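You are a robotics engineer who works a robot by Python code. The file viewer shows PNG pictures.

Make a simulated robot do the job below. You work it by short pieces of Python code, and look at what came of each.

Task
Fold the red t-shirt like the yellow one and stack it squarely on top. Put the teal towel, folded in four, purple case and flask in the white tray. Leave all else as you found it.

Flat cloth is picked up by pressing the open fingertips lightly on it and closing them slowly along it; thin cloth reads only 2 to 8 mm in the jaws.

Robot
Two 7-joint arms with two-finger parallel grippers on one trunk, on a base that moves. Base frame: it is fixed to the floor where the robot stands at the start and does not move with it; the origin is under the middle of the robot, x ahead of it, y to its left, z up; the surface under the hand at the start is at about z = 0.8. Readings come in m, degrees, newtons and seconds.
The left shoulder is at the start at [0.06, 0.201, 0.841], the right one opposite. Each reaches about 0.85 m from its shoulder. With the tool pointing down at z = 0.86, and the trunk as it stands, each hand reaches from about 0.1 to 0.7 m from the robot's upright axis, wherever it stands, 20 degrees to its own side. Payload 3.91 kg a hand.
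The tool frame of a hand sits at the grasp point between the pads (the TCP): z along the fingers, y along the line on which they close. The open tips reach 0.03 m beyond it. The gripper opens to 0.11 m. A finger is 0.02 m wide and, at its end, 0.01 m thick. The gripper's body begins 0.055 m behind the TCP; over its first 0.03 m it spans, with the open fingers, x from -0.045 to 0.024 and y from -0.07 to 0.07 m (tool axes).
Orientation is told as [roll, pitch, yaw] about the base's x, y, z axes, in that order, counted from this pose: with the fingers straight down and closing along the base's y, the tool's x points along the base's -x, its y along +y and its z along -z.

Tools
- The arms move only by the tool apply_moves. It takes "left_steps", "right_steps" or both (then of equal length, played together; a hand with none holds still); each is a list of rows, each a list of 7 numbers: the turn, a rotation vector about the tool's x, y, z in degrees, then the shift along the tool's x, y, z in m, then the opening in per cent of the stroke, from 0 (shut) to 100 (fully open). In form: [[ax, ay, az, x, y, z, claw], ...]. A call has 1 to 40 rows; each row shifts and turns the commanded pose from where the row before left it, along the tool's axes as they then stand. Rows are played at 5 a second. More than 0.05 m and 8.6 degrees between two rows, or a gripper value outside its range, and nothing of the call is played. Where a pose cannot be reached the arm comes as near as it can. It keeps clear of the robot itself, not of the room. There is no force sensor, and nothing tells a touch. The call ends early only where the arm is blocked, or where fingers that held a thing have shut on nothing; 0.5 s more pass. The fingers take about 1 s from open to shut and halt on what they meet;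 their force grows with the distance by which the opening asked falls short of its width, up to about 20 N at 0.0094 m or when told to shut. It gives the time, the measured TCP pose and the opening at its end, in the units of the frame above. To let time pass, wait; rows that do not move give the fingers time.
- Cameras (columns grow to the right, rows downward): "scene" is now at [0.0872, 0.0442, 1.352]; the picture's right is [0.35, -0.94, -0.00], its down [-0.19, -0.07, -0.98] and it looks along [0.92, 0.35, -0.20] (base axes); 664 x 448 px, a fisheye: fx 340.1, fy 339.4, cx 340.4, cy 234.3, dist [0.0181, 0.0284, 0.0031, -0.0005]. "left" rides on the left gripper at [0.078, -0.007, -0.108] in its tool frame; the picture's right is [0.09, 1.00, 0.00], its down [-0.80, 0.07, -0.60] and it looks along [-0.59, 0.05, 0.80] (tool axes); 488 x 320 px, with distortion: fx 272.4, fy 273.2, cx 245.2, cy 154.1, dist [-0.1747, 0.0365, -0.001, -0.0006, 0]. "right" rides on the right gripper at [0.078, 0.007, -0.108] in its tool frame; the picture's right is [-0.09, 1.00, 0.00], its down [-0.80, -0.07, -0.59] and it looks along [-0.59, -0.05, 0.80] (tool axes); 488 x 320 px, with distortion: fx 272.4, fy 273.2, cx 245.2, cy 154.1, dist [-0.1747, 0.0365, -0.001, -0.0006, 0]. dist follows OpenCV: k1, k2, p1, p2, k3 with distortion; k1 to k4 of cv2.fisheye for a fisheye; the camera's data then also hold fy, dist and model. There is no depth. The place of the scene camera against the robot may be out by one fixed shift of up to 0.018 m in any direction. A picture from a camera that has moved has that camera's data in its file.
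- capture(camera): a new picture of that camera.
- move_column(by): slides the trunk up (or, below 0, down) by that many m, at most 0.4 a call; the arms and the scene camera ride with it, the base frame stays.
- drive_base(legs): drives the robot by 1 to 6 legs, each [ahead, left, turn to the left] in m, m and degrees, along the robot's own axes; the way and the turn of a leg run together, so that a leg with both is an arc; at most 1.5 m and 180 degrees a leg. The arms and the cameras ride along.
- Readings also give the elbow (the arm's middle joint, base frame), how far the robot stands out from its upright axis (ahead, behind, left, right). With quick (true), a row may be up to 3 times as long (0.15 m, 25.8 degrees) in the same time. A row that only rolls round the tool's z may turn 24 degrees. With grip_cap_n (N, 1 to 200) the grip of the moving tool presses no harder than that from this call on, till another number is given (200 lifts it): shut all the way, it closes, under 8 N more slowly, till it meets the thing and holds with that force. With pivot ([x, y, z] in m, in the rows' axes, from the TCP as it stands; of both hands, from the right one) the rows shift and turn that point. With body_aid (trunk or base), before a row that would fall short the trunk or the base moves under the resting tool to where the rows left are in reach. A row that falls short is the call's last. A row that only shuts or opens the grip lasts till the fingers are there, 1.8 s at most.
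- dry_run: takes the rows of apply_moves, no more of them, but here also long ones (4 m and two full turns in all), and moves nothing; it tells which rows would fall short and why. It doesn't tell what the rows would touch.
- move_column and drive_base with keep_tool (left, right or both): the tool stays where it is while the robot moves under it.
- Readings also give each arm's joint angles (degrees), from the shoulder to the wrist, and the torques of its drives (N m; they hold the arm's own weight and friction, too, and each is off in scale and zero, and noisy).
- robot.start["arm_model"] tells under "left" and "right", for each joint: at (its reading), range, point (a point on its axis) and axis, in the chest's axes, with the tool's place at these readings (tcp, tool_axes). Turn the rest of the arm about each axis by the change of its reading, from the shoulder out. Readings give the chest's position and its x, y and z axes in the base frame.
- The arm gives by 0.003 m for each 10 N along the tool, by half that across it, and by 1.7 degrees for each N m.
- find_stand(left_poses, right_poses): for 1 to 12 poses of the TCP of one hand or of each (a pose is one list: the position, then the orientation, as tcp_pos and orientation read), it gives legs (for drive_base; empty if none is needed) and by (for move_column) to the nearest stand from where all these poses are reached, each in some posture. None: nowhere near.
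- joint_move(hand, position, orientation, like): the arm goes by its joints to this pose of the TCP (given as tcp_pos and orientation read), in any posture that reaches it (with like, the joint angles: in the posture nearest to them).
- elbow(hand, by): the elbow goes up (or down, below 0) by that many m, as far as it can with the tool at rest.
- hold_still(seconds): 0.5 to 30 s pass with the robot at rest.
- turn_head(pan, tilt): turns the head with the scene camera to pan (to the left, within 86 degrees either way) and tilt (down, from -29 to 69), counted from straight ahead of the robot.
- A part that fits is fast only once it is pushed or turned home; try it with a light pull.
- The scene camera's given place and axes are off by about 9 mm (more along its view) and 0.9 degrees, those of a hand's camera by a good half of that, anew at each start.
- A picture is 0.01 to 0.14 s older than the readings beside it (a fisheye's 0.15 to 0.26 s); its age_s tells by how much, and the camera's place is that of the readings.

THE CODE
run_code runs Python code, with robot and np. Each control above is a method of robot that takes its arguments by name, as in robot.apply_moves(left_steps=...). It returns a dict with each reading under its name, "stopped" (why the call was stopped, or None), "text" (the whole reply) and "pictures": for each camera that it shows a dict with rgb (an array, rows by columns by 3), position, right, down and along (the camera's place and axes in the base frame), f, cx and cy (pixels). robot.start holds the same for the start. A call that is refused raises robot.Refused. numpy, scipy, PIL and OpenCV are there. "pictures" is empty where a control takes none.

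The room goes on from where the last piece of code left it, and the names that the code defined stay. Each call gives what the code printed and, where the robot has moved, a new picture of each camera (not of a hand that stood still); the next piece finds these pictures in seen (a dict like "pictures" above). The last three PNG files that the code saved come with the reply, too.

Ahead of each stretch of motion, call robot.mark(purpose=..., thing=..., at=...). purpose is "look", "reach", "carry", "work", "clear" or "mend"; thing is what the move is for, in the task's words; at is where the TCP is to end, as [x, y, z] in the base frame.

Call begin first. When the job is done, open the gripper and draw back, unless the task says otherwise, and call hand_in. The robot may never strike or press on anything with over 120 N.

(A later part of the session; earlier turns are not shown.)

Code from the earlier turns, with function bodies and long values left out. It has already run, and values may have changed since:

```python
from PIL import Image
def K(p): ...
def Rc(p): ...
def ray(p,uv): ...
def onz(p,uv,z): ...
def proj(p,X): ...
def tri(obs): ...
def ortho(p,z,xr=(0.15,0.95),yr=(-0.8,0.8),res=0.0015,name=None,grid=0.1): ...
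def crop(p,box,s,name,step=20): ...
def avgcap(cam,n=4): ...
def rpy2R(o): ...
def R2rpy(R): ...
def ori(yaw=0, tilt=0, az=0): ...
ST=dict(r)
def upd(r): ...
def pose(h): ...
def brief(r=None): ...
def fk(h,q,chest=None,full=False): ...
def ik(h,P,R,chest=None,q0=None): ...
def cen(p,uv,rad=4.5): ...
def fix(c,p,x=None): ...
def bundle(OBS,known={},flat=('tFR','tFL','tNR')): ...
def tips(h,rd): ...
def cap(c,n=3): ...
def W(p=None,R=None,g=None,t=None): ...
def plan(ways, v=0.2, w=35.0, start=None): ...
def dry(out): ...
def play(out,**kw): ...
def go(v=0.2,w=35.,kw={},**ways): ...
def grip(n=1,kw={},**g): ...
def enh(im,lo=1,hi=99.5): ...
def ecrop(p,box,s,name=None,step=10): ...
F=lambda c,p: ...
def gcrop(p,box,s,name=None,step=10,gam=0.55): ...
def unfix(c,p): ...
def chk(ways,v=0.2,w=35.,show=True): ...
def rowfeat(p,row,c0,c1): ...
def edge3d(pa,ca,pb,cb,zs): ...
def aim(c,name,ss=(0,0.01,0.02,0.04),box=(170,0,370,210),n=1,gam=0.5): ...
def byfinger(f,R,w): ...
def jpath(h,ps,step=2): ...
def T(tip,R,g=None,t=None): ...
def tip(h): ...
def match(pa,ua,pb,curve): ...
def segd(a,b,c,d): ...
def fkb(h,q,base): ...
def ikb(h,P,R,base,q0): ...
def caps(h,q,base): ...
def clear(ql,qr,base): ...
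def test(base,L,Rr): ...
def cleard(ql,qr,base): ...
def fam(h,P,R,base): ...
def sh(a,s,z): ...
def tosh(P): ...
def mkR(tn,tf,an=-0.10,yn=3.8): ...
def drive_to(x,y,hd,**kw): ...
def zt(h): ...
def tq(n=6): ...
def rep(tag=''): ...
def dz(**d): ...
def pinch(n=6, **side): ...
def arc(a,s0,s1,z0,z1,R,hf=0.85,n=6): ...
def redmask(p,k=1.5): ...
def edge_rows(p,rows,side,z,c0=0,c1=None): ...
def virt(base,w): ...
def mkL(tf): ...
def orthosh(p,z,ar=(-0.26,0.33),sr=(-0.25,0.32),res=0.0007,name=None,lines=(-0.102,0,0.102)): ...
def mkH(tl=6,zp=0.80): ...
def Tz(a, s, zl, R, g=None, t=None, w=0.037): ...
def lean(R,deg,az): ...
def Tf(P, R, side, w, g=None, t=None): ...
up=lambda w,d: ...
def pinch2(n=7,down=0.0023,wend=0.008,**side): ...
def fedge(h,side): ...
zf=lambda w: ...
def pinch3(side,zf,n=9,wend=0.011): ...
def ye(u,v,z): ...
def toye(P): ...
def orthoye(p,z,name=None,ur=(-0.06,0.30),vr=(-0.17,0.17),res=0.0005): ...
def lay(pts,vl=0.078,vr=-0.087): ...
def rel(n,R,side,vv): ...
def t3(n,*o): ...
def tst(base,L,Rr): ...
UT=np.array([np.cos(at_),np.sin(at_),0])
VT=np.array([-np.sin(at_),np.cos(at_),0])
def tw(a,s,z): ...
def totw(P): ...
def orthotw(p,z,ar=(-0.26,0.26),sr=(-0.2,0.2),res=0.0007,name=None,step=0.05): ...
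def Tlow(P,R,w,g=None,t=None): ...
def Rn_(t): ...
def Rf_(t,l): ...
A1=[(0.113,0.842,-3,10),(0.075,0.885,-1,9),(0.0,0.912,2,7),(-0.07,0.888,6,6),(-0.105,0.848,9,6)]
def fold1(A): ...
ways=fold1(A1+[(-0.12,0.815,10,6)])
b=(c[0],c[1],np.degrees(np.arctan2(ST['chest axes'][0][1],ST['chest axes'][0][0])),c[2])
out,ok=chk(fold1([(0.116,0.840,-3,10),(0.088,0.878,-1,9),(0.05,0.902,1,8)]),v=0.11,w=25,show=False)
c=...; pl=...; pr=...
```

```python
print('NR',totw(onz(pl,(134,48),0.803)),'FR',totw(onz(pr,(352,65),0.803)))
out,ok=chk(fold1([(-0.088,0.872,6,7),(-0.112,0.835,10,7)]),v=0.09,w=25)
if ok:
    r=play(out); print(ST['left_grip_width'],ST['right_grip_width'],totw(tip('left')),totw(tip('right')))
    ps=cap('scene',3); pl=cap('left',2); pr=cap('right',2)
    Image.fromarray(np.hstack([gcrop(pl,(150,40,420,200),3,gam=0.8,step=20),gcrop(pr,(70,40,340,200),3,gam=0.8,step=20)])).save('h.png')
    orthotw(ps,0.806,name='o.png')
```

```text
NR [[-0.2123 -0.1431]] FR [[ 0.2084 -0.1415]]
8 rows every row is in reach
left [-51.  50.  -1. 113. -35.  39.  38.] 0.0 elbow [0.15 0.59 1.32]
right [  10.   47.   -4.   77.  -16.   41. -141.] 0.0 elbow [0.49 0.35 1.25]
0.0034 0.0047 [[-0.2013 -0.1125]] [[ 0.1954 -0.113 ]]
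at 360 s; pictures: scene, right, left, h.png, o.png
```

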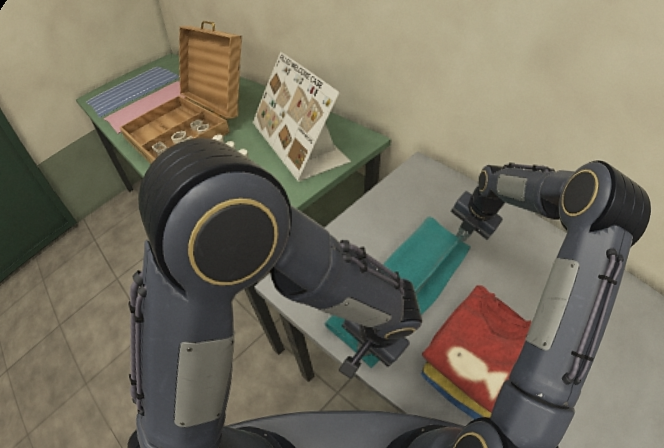

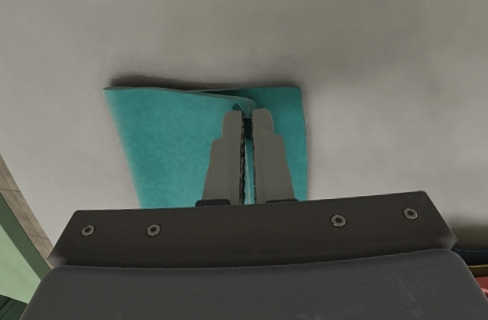

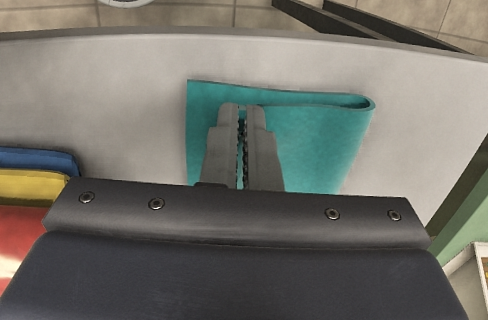

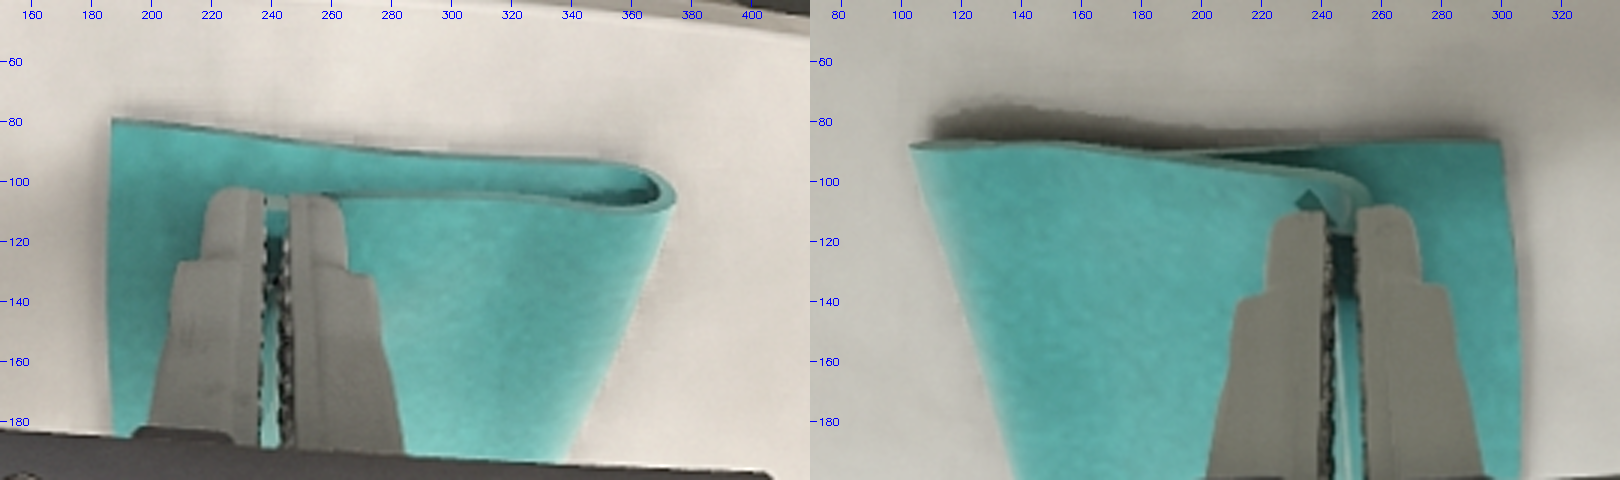

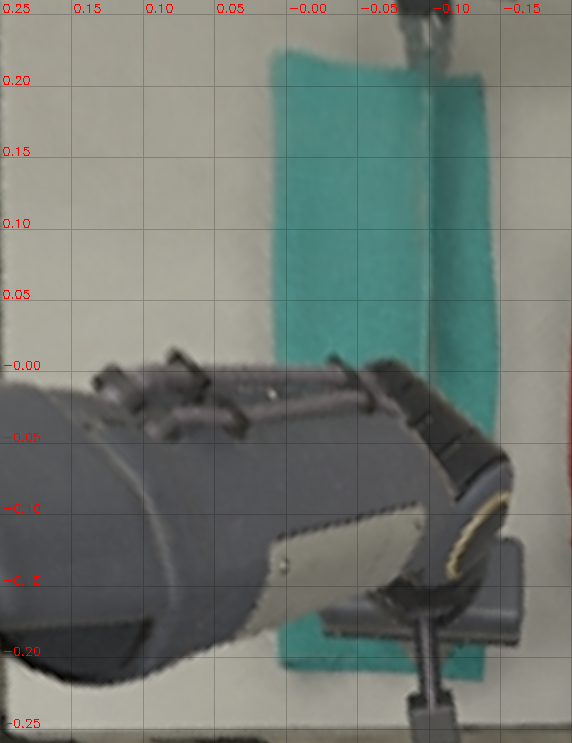

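```python
ways=fold1([(-0.117,0.813,13,7)])
Rl_=ways['left'][0]['R']; Rr_=ways['right'][0]['R']
def relT(a,s,R,side): 
    return [Tf(tw(a,s,0.8145),R,side,0.020,18,0.7),Tf(tw(a,s-0.010,0.819),R,side,0.026,24,0.4),Tf(tw(a,s-0.022,0.838),R,side,0.03,28,0.4),Tf(tw(a,s-0.015,0.885),lean(R,8,-88.4),side,0.034,31)]
ways['left'][0]['t']=0.6
ways['left']+=relT(-0.2015,-0.116,Rl_,+1); ways['right']+=relT(0.1955,-0.117,Rr_,-1)
out,ok=chk(ways,v=0.10,w=25)
if ok:
    r=play(out)
    ps=cap('scene',3); pl=cap('left',2); pr=cap('right',2)
    Image.fromarray(np.hstack([gcrop(pl,(150,40,420,200),3,gam=0.8,step=20),gcrop(pr,(70,40,340,200),3,gam=0.8,step=20)])).save('h.png')
    orthotw(ps,0.806,name='o.png')
```

```text
16 rows every row is in reach
left [-50.  43.   5. 112. -28.  47.  35.] 0.0 elbow [0.12 0.6  1.34]
right [   9.   41.   -6.   78.  -20.   50. -140.] 0.0 elbow [0.48 0.34 1.28]
at 364 s; pictures: scene, right, left, h.png, o.png
```

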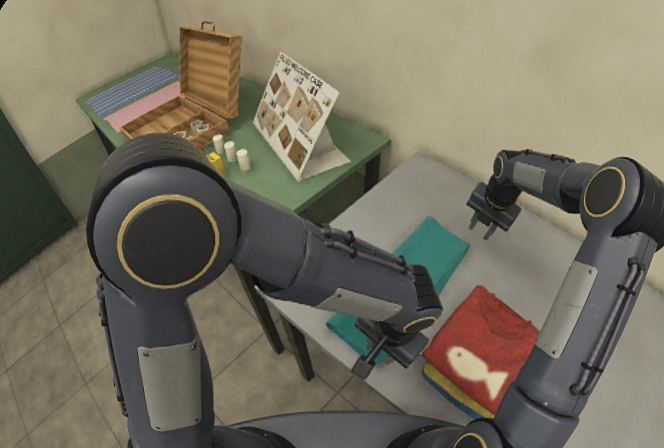

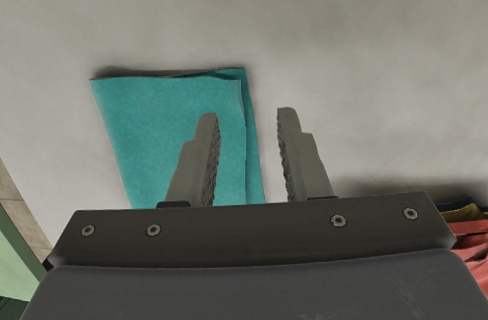

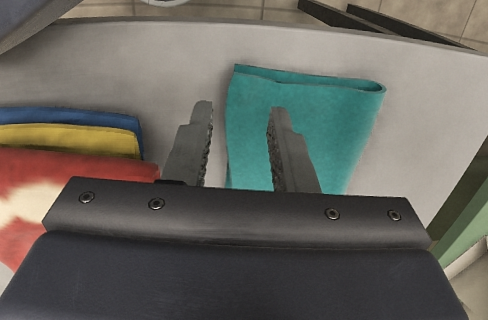

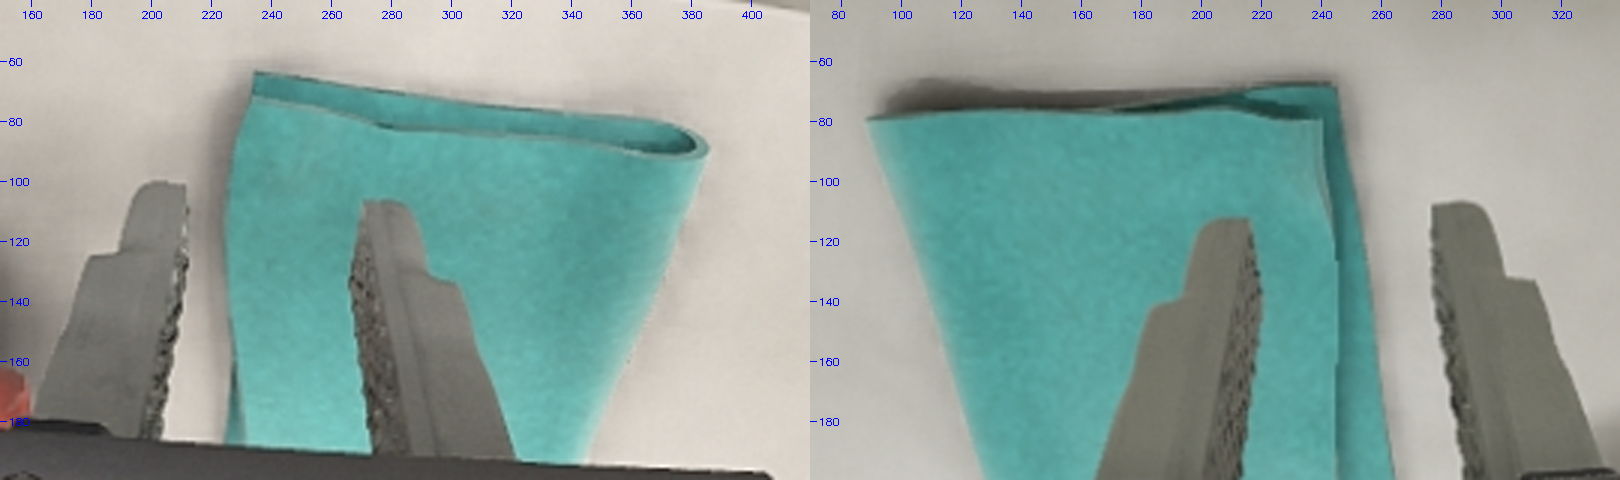

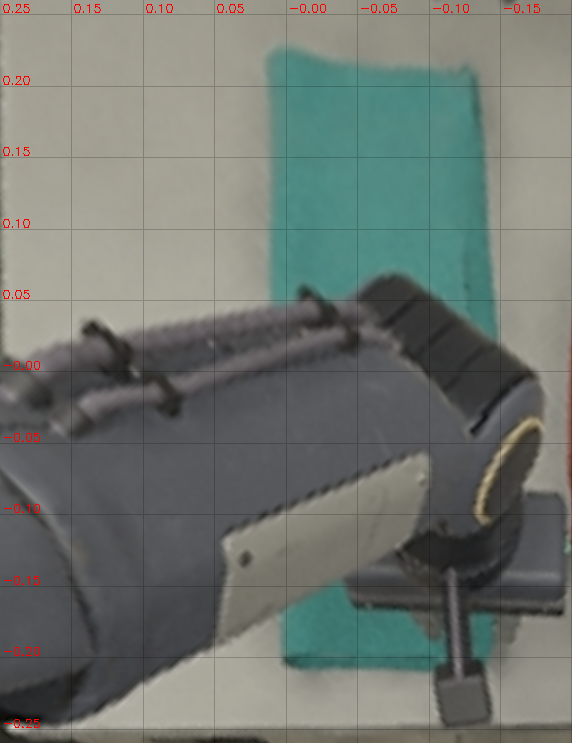

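```python
for uv,z in (((235,63),0.803),((234,72),0.807),((365,79),0.803),((386,89),0.81),((276,81),0.807),((360,90),0.818)): print('N',uv,totw(onz(pl,uv,z)).round(3))
for uv,z in (((245,67),0.803),((240,80),0.808),((88,79),0.815)): print('F',uv,totw(onz(pr,uv,z)).round(3))
def RL2(t,o=7): return lean(ori(-88.4,o,-88.4),t,1.6)
def RR2(t,o=7): return lean(ori(91.6,o,91.6),t,1.6)
sL,sR=-0.020,-0.127
def f2(A,g=None): return dict(left=[T(tw(a,sL,z),RL2(t),g) for a,z,t in A],right=[T(tw(a,sR,z),RR2(t),g) for a,z,t in A])
def vch(b,ways,**k): return chk({h:[virt(b,w) for w in ws] for h,ws in ways.items()},**k)
def tw_(b,ways): tst(b,[(w['p']+.03*w['R'][:,2],w['R']) for w in ways['left']],[(w['p']+.03*w['R'][:,2],w['R']) for w in ways['right']])
B2=(-0.03,0.39,15); B3=(0.08,0.39,15)
wa=f2([(-0.2,0.88,9),(-0.2,0.805,9),(-0.15,0.89,5),(-0.05,0.95,0)]); wb=f2([(0.06,0.95,0),(0.15,0.88,-5),(0.185,0.82,-8)])
vch(B2,wa,v=0.3,w=60); tw_(B2+(1.05,),wa)
vch(B3,wb,v=0.3,w=60); tw_(B3+(1.05,),wb)
```

```text
N (235, 63) [[-0.21  -0.146]]
N (234, 72) [[-0.204 -0.147]]
N (365, 79) [[-0.205 -0.023]]
N (386, 89) [[-0.199 -0.002]]
N (276, 81) [[-0.198 -0.109]]
N (360, 90) [[-0.199 -0.034]]
F (245, 67) [[ 0.212 -0.14 ]]
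F (240, 80) [[ 0.202 -0.136]]
F (88, 79) [[0.216 0.001]]
28 rows every row is in reach
left [  1.  42.  19.  78. -27.  69. -78.] 0.0 elbow [0.05 0.78 1.29]
right [-38.  48. -18.  78.   0.  60. -52.] 0.0 elbow [0.33 0.46 1.32]
  cl 0.037 0.0 0.0 [ 10.  23.  16. 123. -34.  33. -71.] [-68.  47. -32. 112.  10.  30. -44.]
  cl 0.035 0.0 0.0 [  3.  35.   3. 124. -45.  18. -64.] [-61.  57. -26. 113.  12.  17. -45.]
  cl 0.038 0.0 0.0 [  5.  30.  14. 109. -29.  44. -75.] [-57.  47. -29. 103.   9.  38. -50.]
  cl 0.038 0.0 0.0 [ -0.  41.  16.  78. -25.  69. -79.] [-44.  50. -28.  78.  10.  61. -58.]
22 rows every row is in reach
left [ -5.  86.  14.  14. -28.  92. -92.] 0.0 elbow [0.21 0.78 1.08]
right [-17.  80.  -8.  33.  -1.  77. -60.] 0.0 elbow [0.41 0.54 1.14]
  cl 0.03 0.0 0.0 [  2.  42.  20.  78. -27.  69. -78.] [-36.  48. -14.  77.  -3.  61. -49.]
  cl 0.033 0.0 0.0 [ -2.  66.  17.  45. -29.  81. -84.] [-23.  66. -11.  51.  -0.  70. -58.]
  cl 0.033 0.0 0.0 [ -5.  86.  16.  14. -30.  92. -92.] [-17.  80. -10.  33.   1.  77. -61.]
at 364 s; pictures: scene
```

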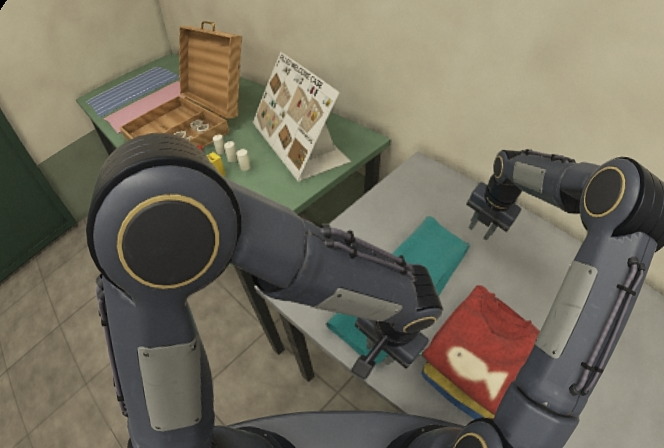

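```python
pre=f2([(-0.197,0.875,9)],g=33)
ways={h:[virt(B2,ws[0])] for h,ws in pre.items()}
out,ok=chk(ways,v=0.22,w=42,show=False)
if ok:
    robot.mark(purpose='reach',thing='teal towel',at=[float(x) for x in tw(-0.2,sL,0.835)])
    r=play(out)
    if not r['stopped']:
        r=drive_to(*B2); brief(r); print(totw(tip('left')),totw(tip('right')))
        ps=cap('scene',3); pl=cap('left',3); pr=cap('right',3)
        Image.fromarray(np.hstack([orthotw(p,0.805,(-0.26,-0.10),(-0.18,0.04),0.0003,step=0.02) for p in (pl,pr)])).save('h.png')
```

```text
13 rows every row is in reach
left [0.306, 0.649, 0.9055] [9.0, -6.9, -89.6] w 0.0359 q [9.7, 24.4, 17.1, 122.8, -36.2, 32.9, -69.1]
right [0.3089, 0.5342, 0.9037] [-8.8, -6.4, 92.8] w 0.0364 q [-59.8, 44.6, -22.6, 112.1, -5.3, 28.8, -31.6]
t 370.0 base [-0.0315, 0.3875, 14.7] chest [-0.0304, 0.39, 1.0512]
[[-0.1965 -0.0225]] [[-0.1969 -0.1303]]
at 370 s; pictures: scene, right, left, h.png
```

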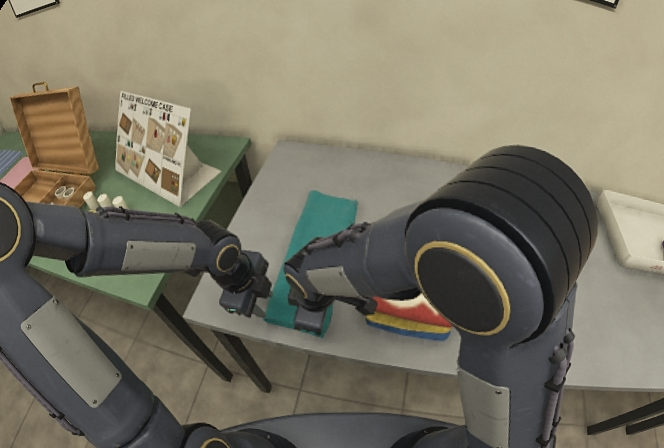

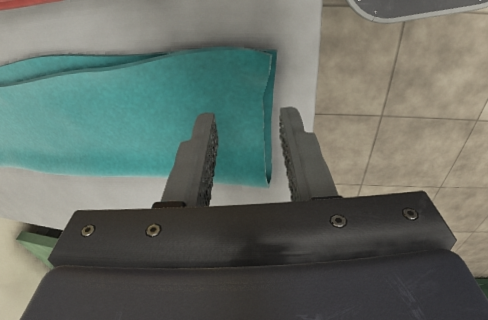

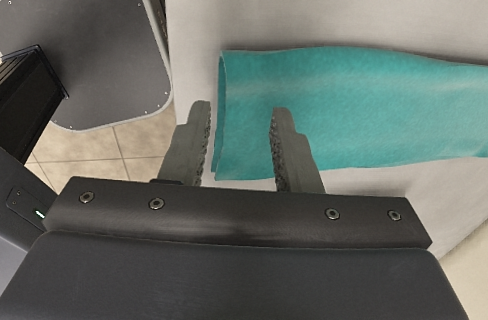

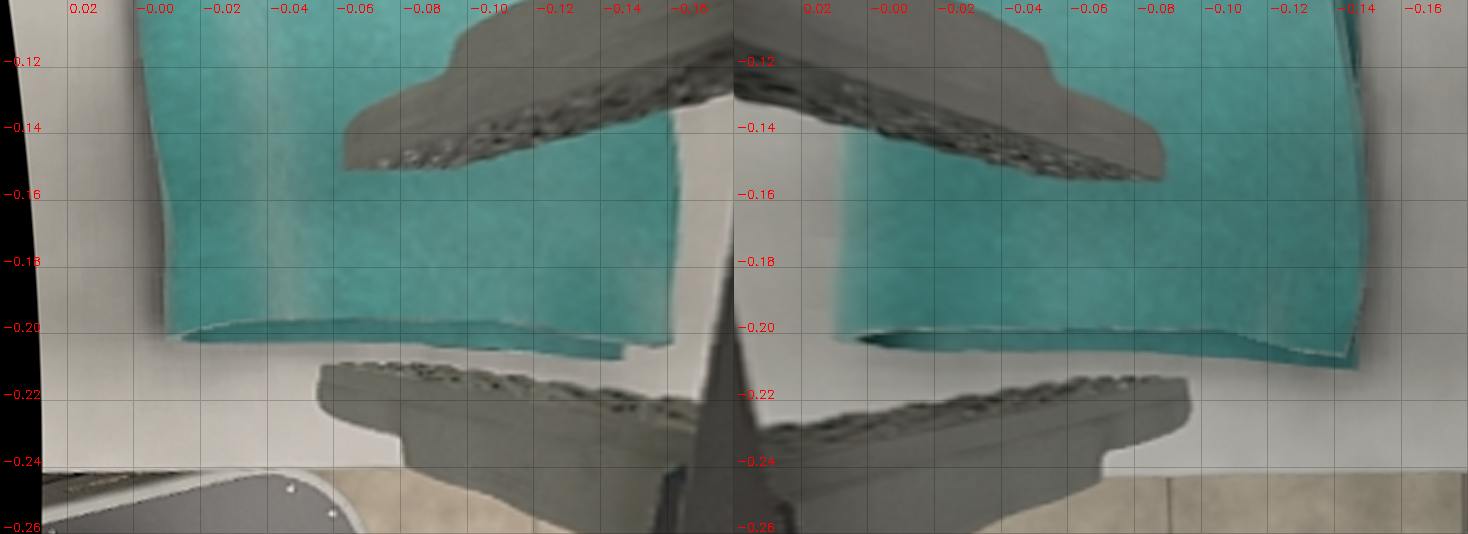

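```python
s12=np.sin(np.radians(12))
zf2=lambda w:max(0.8052,0.8003+(w+0.007)*s12)
wl=Tf(tw(-0.1725,-0.021,zf2(0.0363)),RL2(12),+1,0.0363,33,0.5); wr=Tf(tw(-0.1785,-0.130,zf2(0.0363)),RR2(12),-1,0.0363,33,0.5)
ways=dict(left=[up(wl,0.015),wl],right=[up(wr,0.015),wr])
out,ok=chk(ways,v=0.10,w=20)
if ok:
    r=play(out); rep('down'); print(totw(fedge('left',-1)),totw(fedge('right',1)),fedge('left',1),fedge('right',-1))
    pl=cap('left',2); pr=cap('right',2)
    Image.fromarray(np.hstack([gcrop(pl,(180,50,320,200),5,gam=0.8),gcrop(pr,(180,60,320,210),5,gam=0.8)])).save('h.png')
```

```text
8 rows every row is in reach
left [  2.  35.   2. 125. -50.  15. -59.] 0.0 elbow [0.14 0.75 1.31]
right [-60.  56. -24. 114.  -4.  14. -30.] 0.0 elbow [0.17 0.4  1.31]
down l z=0.8022 tq=[-3.53, -9.22, 2.06, -1.71, 0.04, -0.1] r z=0.8024 tq=[-2.13, -10.74, -0.07, -1.81, -0.01, -0.2]
[[-0.2076 -0.0211]] [[-0.2139 -0.1301]] [0.3344 0.6475 0.8107] [0.3316 0.5386 0.8109]
at 372 s; pictures: scene, right, left, h.png
```

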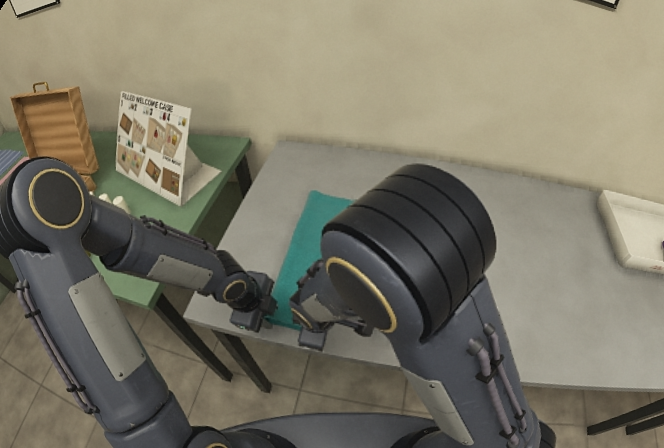

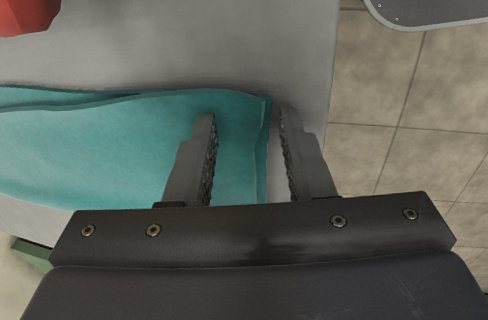

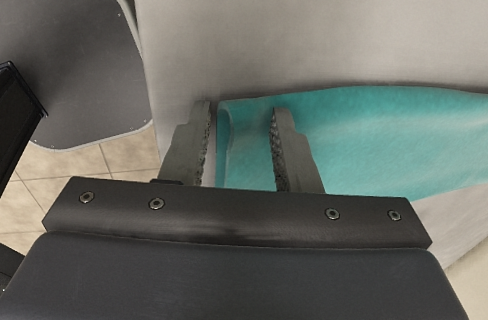

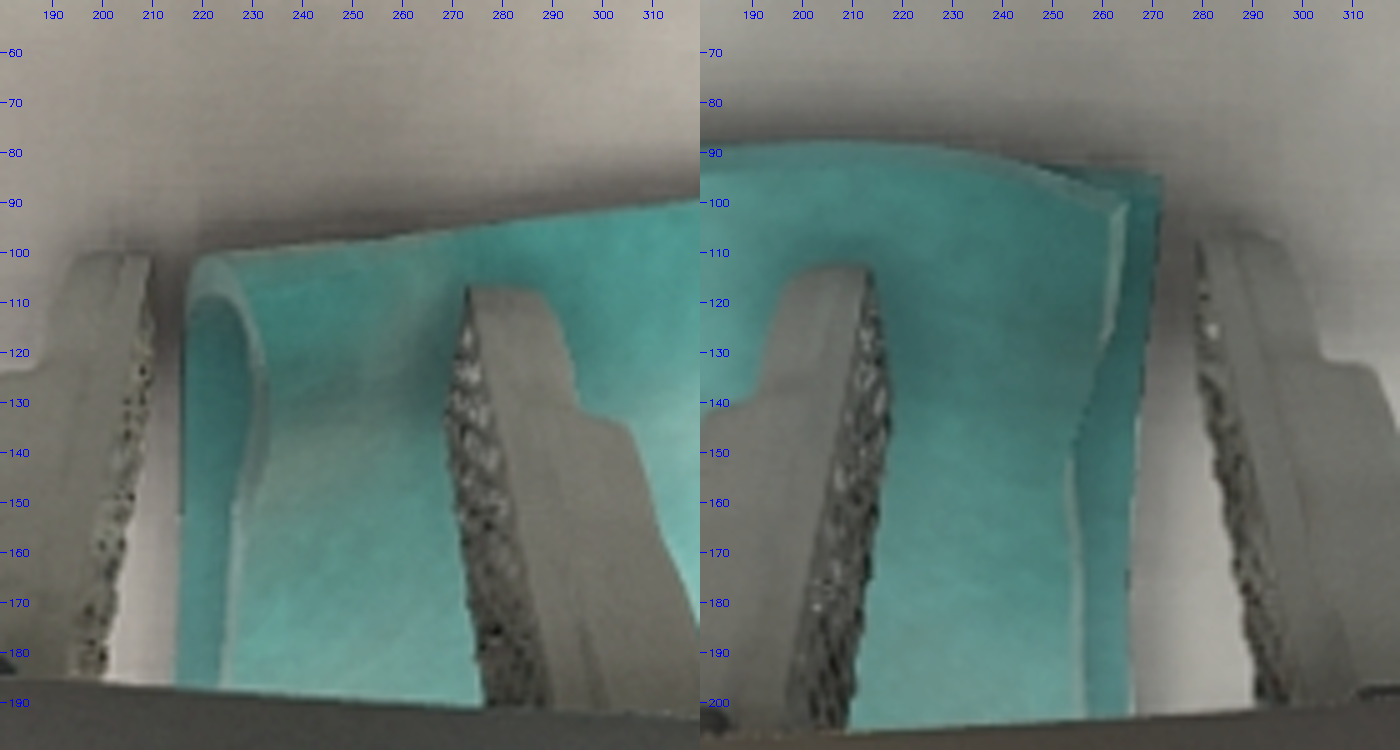

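```python
zf3=lambda w:max(0.8052,zf2(0.0363)-(0.0363-w)*0.35)
robot.mark(purpose='work',thing='teal towel',at=[float(x) for x in tw(0.18,sL,0.845)])
r=pinch3(dict(left=+1,right=-1),zf3,n=7,wend=0.010); rep(); print(ST['left_grip_width'],ST['right_grip_width'],totw(fedge('left',1)),totw(fedge('right',-1)))
pl=cap('left',1); pr=cap('right',1)
Image.fromarray(np.hstack([gcrop(pl,(180,50,320,200),5,gam=0.8),gcrop(pr,(180,60,320,210),5,gam=0.8)])).save('h.png')
```

```text
l z=0.8036 tq=[-2.69, -10.05, 1.2, -2.15, -0.17, 0.05] r z=0.8043 tq=[-2.91, -10.32, 0.22, -1.67, 0.05, 0.08]
0.0081 0.0065 [[-0.1739 -0.0219]] [[-0.1797 -0.1293]]
at 379 s; pictures: scene, right, left, h.png
```

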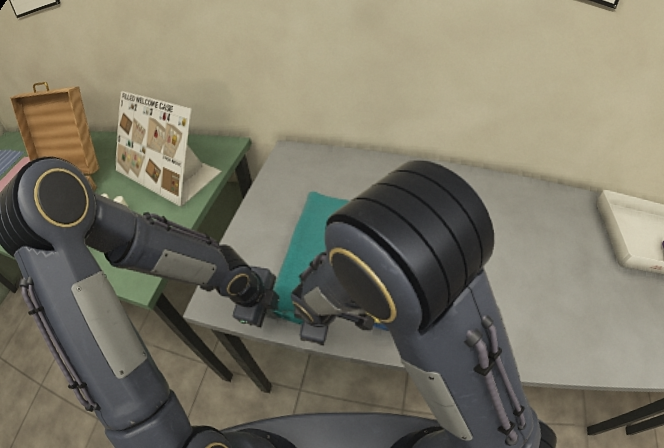

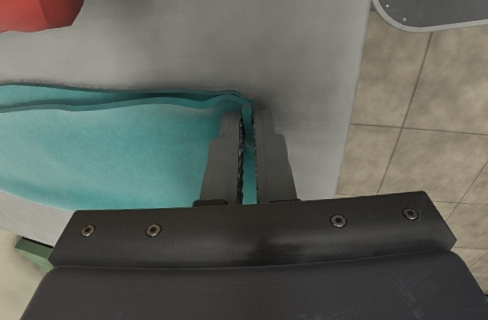

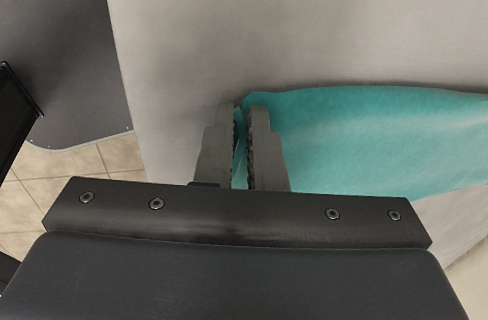

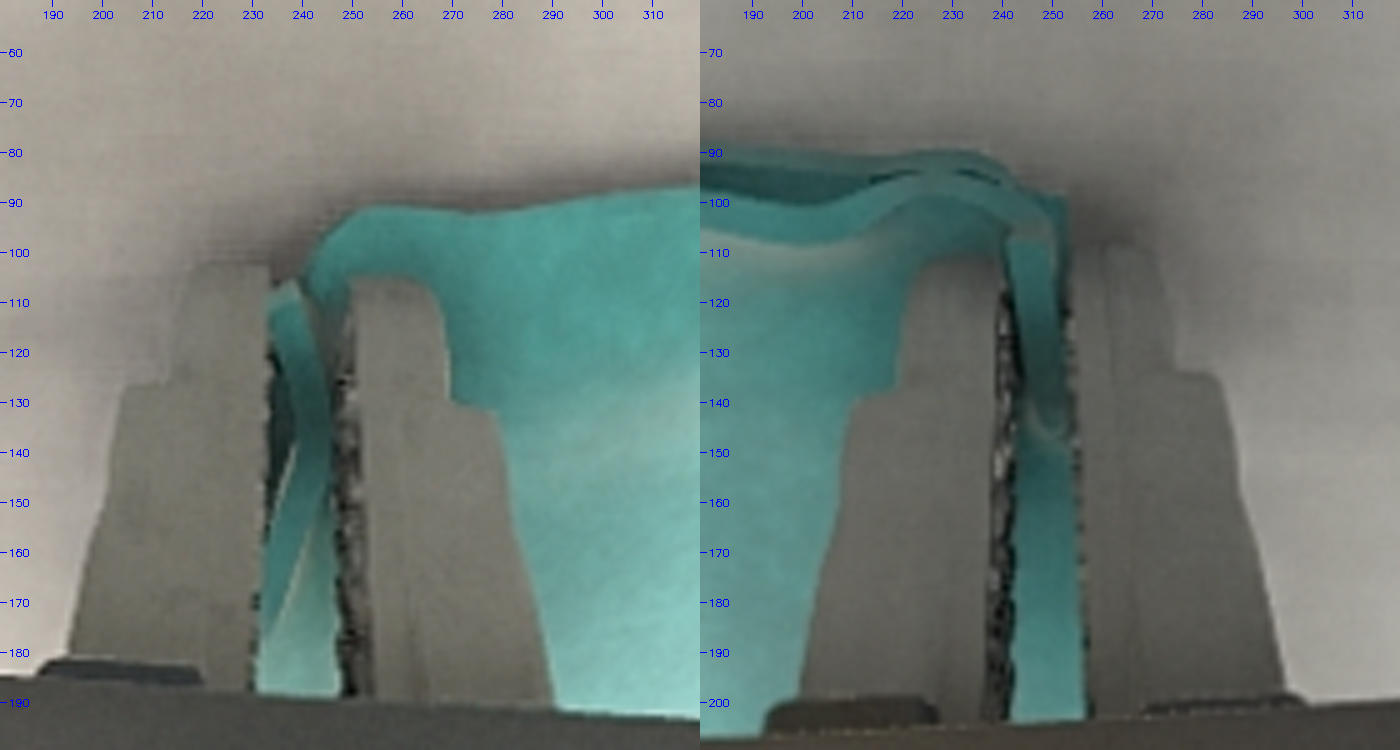

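```python
sL,sR=-0.0215,-0.1298
def f2(A,g=None,da=-0.004): return dict(left=[T(tw(a,sL,z),RL2(t),g) for a,z,t in A],right=[T(tw(a+da,sR,z),RR2(t),g) for a,z,t in A])
out,ok=chk(f2([(-0.167,0.842,10),(-0.12,0.902,5),(-0.05,0.94,1)]),v=0.12,w=25)
if ok:
    r=play(out); print(ST['left_grip_width'],ST['right_grip_width'])
    pl=cap('left',1); pr=cap('right',1)
    Image.fromarray(np.hstack([gcrop(pl,(150,10,450,200),3,gam=0.8,step=50),gcrop(pr,(40,10,340,200),3,gam=0.8,step=50)])).save('h.png')
```

```text
11 rows every row is in reach
left [  3.  42.  20.  80. -28.  67. -77.] 0.0 elbow [0.17 0.75 1.28]
right [-37.  47. -17.  80.  -1.  57. -51.] 0.0 elbow [0.25 0.32 1.32]
0.0078 0.0044
at 382 s; pictures: scene, right, left, h.png
```

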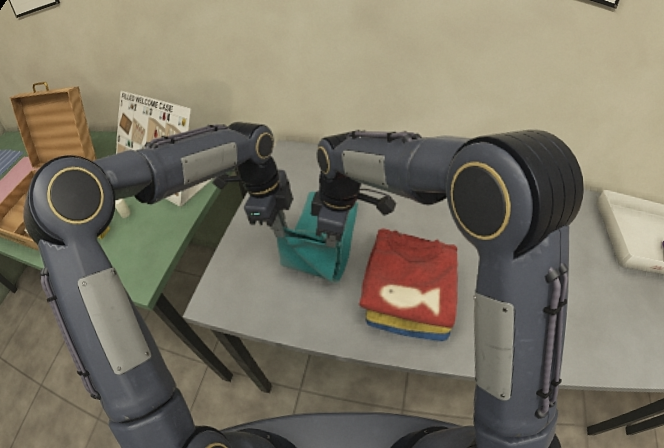

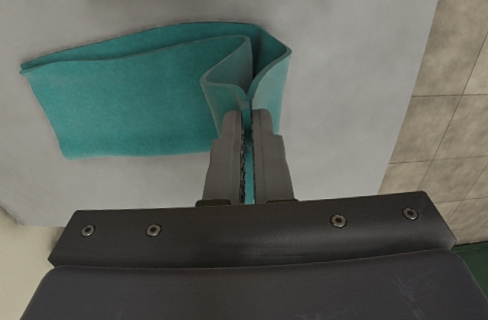

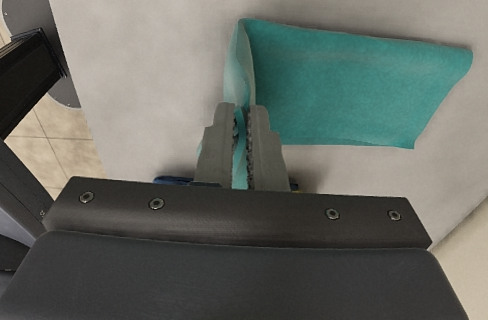

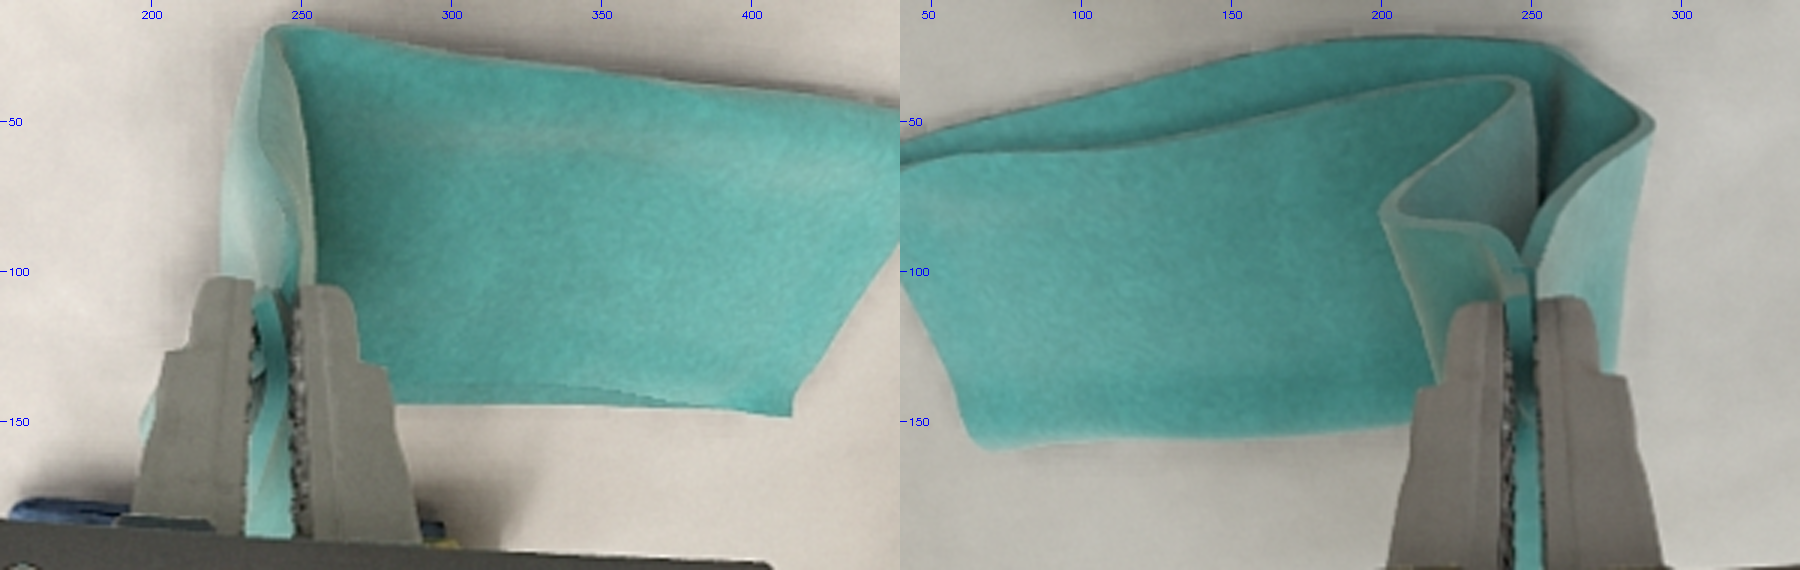

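```python
r=go(v=0.08,**f2([(-0.053,0.962,0)]))
c=np.array(ST['chest position'][:2])+0.11*UT[:2]; hd=np.degrees(np.arctan2(ST['chest axes'][0][1],ST['chest axes'][0][0]))
r=drive_to(c[0],c[1],hd); brief(r); print(totw(tip('left')),totw(tip('right')))
pl=cap('left',1); pr=cap('right',1)
Image.fromarray(np.hstack([gcrop(pl,(150,10,450,200),3,gam=0.8,step=50),gcrop(pr,(40,10,340,200),3,gam=0.8,step=50)])).save('h.png')
```

```text
left [0.5623, 0.6561, 0.9918] [-0.2, -7.1, -88.6] w 0.0075 q [2.5, 40.7, 22.0, 78.0, -28.0, 71.1, -77.0]
right [0.5612, 0.5404, 0.9918] [0.2, -7.0, 91.3] w 0.0044 q [-37.2, 45.5, -15.1, 78.8, -2.0, 61.2, -49.6]
t 385.1 base [0.0753, 0.3915, 14.8] chest [0.0781, 0.3923, 1.0514]
[[ 0.0552 -0.0227]] [[ 0.0509 -0.1309]]
at 385 s; pictures: scene, right, left, h.png
```

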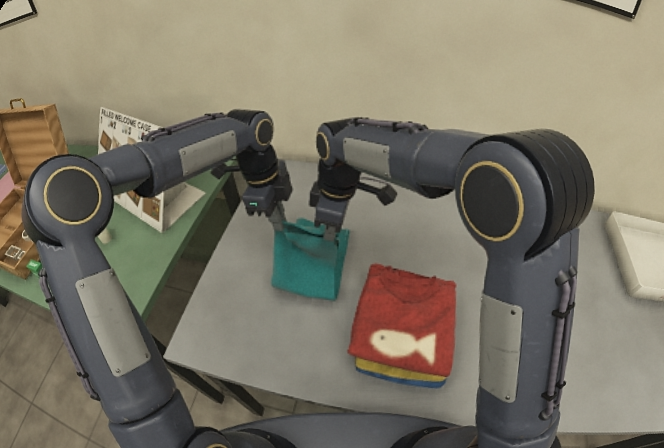

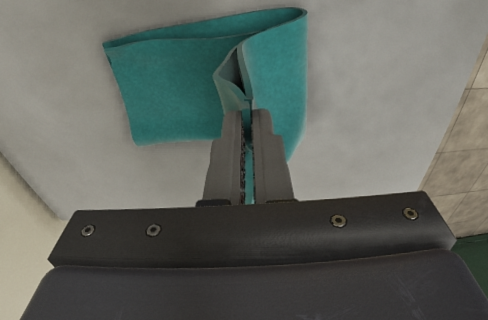

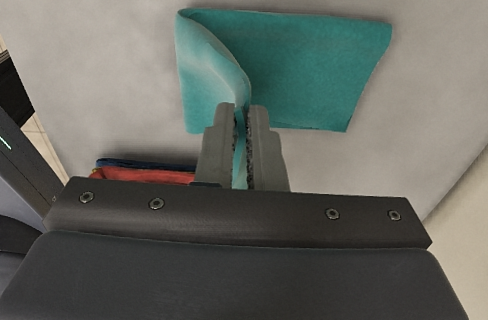

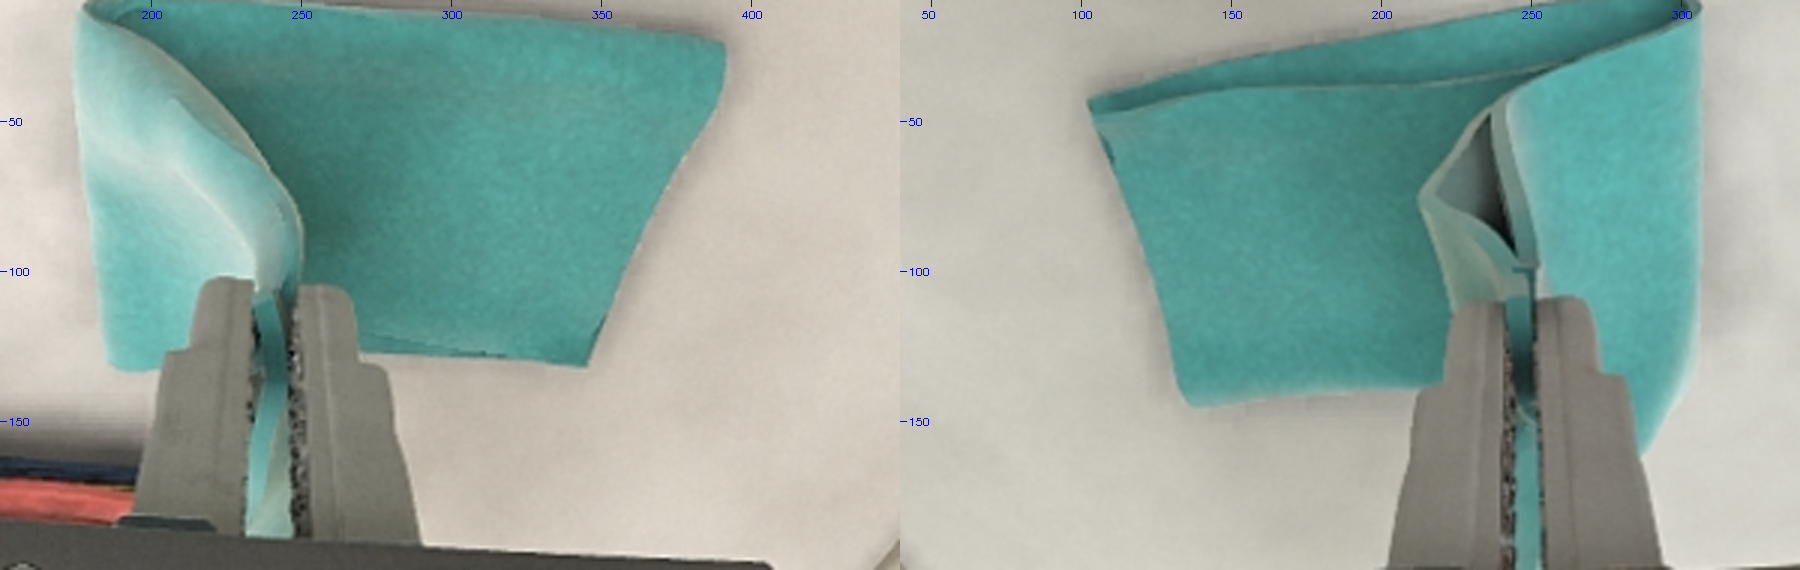

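```python
print(totw(onz(pr,(102.5,42),0.803)),totw(onz(pl,(391,24),0.812)),totw(onz(pl,(345,131),0.803)))
sL,sR=-0.0175,-0.1258
out,ok=chk(f2([(0.112,0.926,-3),(0.156,0.874,-6),(0.175,0.84,-7)]),v=0.11,w=25)
if ok:
    r=play(out); print(ST['left_grip_width'],ST['right_grip_width'],totw(tip('left')),totw(tip('right')))
    pl=cap('left',2); pr=cap('right',2); ps=cap('scene',3)
    Image.fromarray(np.hstack([gcrop(pl,(20,40,320,200),3,gam=0.8,step=20),gcrop(pr,(170,40,470,200),3,gam=0.8,step=20)])).save('h.png')
    orthotw(ps,0.812,(-0.06,0.26),(-0.2,0.06),0.0005,name='o.png')
```

```text
[[ 0.2066 -0.1397]] [[0.2113 0.0085]] [[ 0.2107 -0.1452]]
11 rows every row is in reach
left [ -3.  78.  18.  27. -31.  88. -88.] 0.0 elbow [0.4  0.69 1.12]
right [-20.  75. -12.  41.   2.  73. -61.] 0.0 elbow [0.46 0.36 1.17]
0.0075 0.0042 [[ 0.1758 -0.0176]] [[ 0.1713 -0.1246]]
at 388 s; pictures: scene, right, left, h.png, o.png
```

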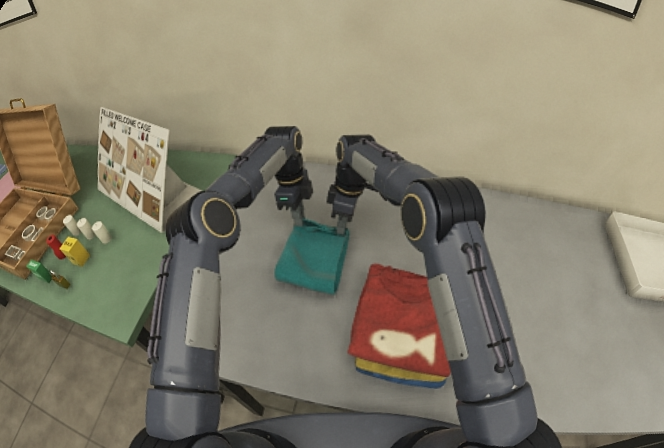

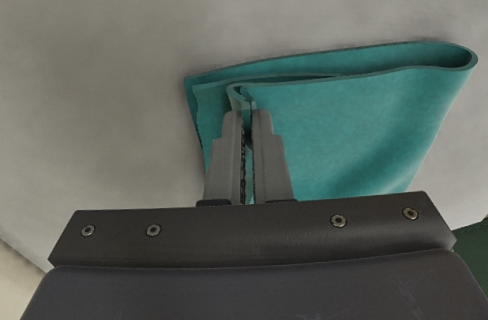

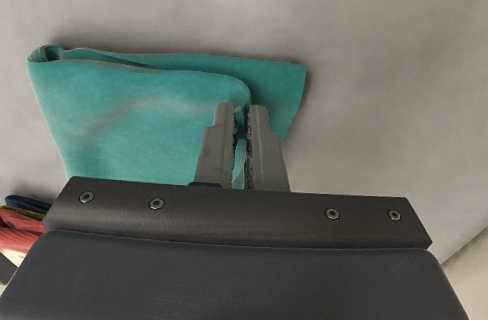

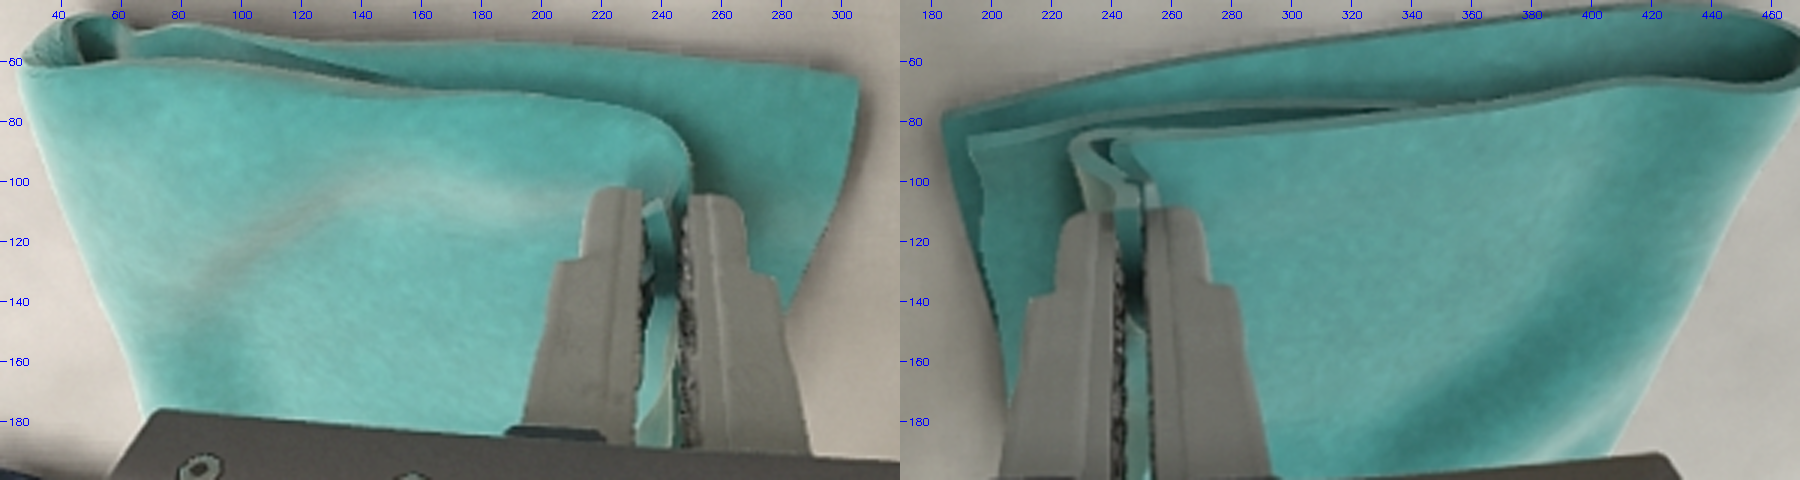

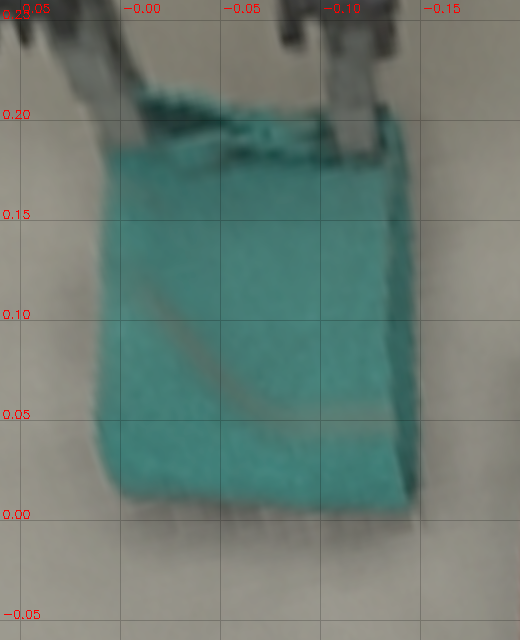

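```python
def rel2(a,s,z,R,side,R2):
    return [T(tw(a,s,z),R,0,0.5),Tf(tw(a-0.002,s,z+0.002),R,side,0.024,22,0.7),Tf(tw(a+0.008,s,z+0.006),lean(R,2,1.6),side,0.028,26,0.4),Tf(tw(a+0.020,s,z+0.028),lean(R,6,1.6),side,0.032,29,0.4),T(tw(a+0.0,s,0.895),lean(R,7,1.6),36,0.5),T(tw(0.10,s,0.905),R2,45)]
ways=dict(left=rel2(0.181,sL,0.827,RL2(-7),-1,RL2(5)),right=rel2(0.178,sR,0.823,RR2(-7),+1,RR2(5)))
out,ok=chk(ways,v=0.13,w=25)
if ok:
    robot.mark(purpose='work',thing='teal towel',at=[float(x) for x in ways['left'][-1]['p']])
    r=play(out)
    pl=cap('left',3); pr=cap('right',3); ps=cap('scene',3)
    Image.fromarray(np.hstack([gcrop(pl,(100,0,400,200),3,gam=0.8,step=20),gcrop(pr,(90,0,390,200),3,gam=0.8,step=20)])).save('h.png')
    orthotw(ps,0.815,(-0.06,0.26),(-0.2,0.06),0.0005,name='o.png')
```

```text
18 rows left hand would fall short: row 10 (row 10: joint 4 at its end (1 is at the shoulder); short by 0.012 m and 2.0 degrees; another posture of the arm reaches the last pose; with body_aid the robot looks for a place from which the rows are in reach)
left [  2.  48.  18.  75. -30.  61. -79.] 0.0 elbow [0.31 0.75 1.26]
right [-34.  54. -16.  75.  -4.  52. -52.] 0.0 elbow [0.39 0.34 1.29]
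at 388 s; pictures: scene
```

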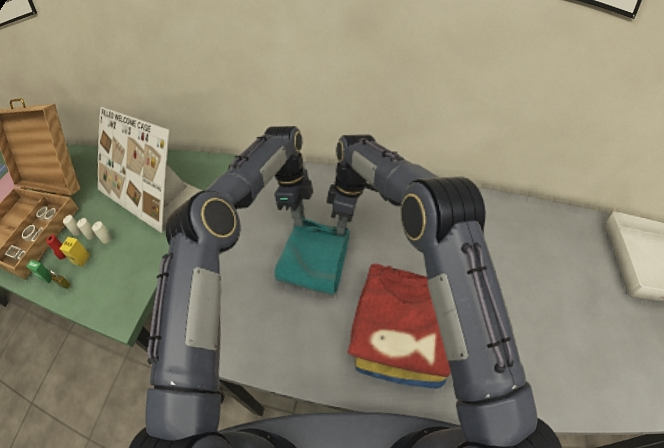

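```python
def rel2(a,s,z,RF,side):
    return [T(tw(a,s,z),RF(-6),0,0.5),Tf(tw(a-0.002,s,z+0.002),RF(-4),side,0.024,22,0.7),Tf(tw(a+0.008,s,z+0.006),RF(-1),side,0.028,26,0.4),Tf(tw(a+0.018,s,z+0.028),RF(4),side,0.032,29,0.4),T(tw(a+0.005,s,0.895),RF(4),36,0.5),T(tw(0.10,s,0.905),RF(6),45)]
ways=dict(left=rel2(0.181,sL,0.827,RL2,-1),right=rel2(0.178,sR,0.823,RR2,+1))
out,ok=chk(ways,v=0.13,w=25)
if ok:
    robot.mark(purpose='work',thing='teal towel',at=[float(x) for x in ways['left'][-1]['p']])
    r=play(out)
    pl=cap('left',3); pr=cap('right',3); ps=cap('scene',3)
    Image.fromarray(np.hstack([gcrop(pl,(100,0,400,200),3,gam=0.8,step=20),gcrop(pr,(90,0,390,200),3,gam=0.8,step=20)])).save('h.png')
    orthotw(ps,0.815,(-0.06,0.26),(-0.2,0.06),0.0005,name='o.png')
```

```text
18 rows every row is in reach
left [  3.  48.  19.  76. -31.  59. -78.] 0.0 elbow [0.3  0.75 1.26]
right [-34.  53. -16.  76.  -4.  51. -51.] 0.0 elbow [0.39 0.34 1.29]
at 392 s; pictures: scene, right, left, h.png, o.png
```

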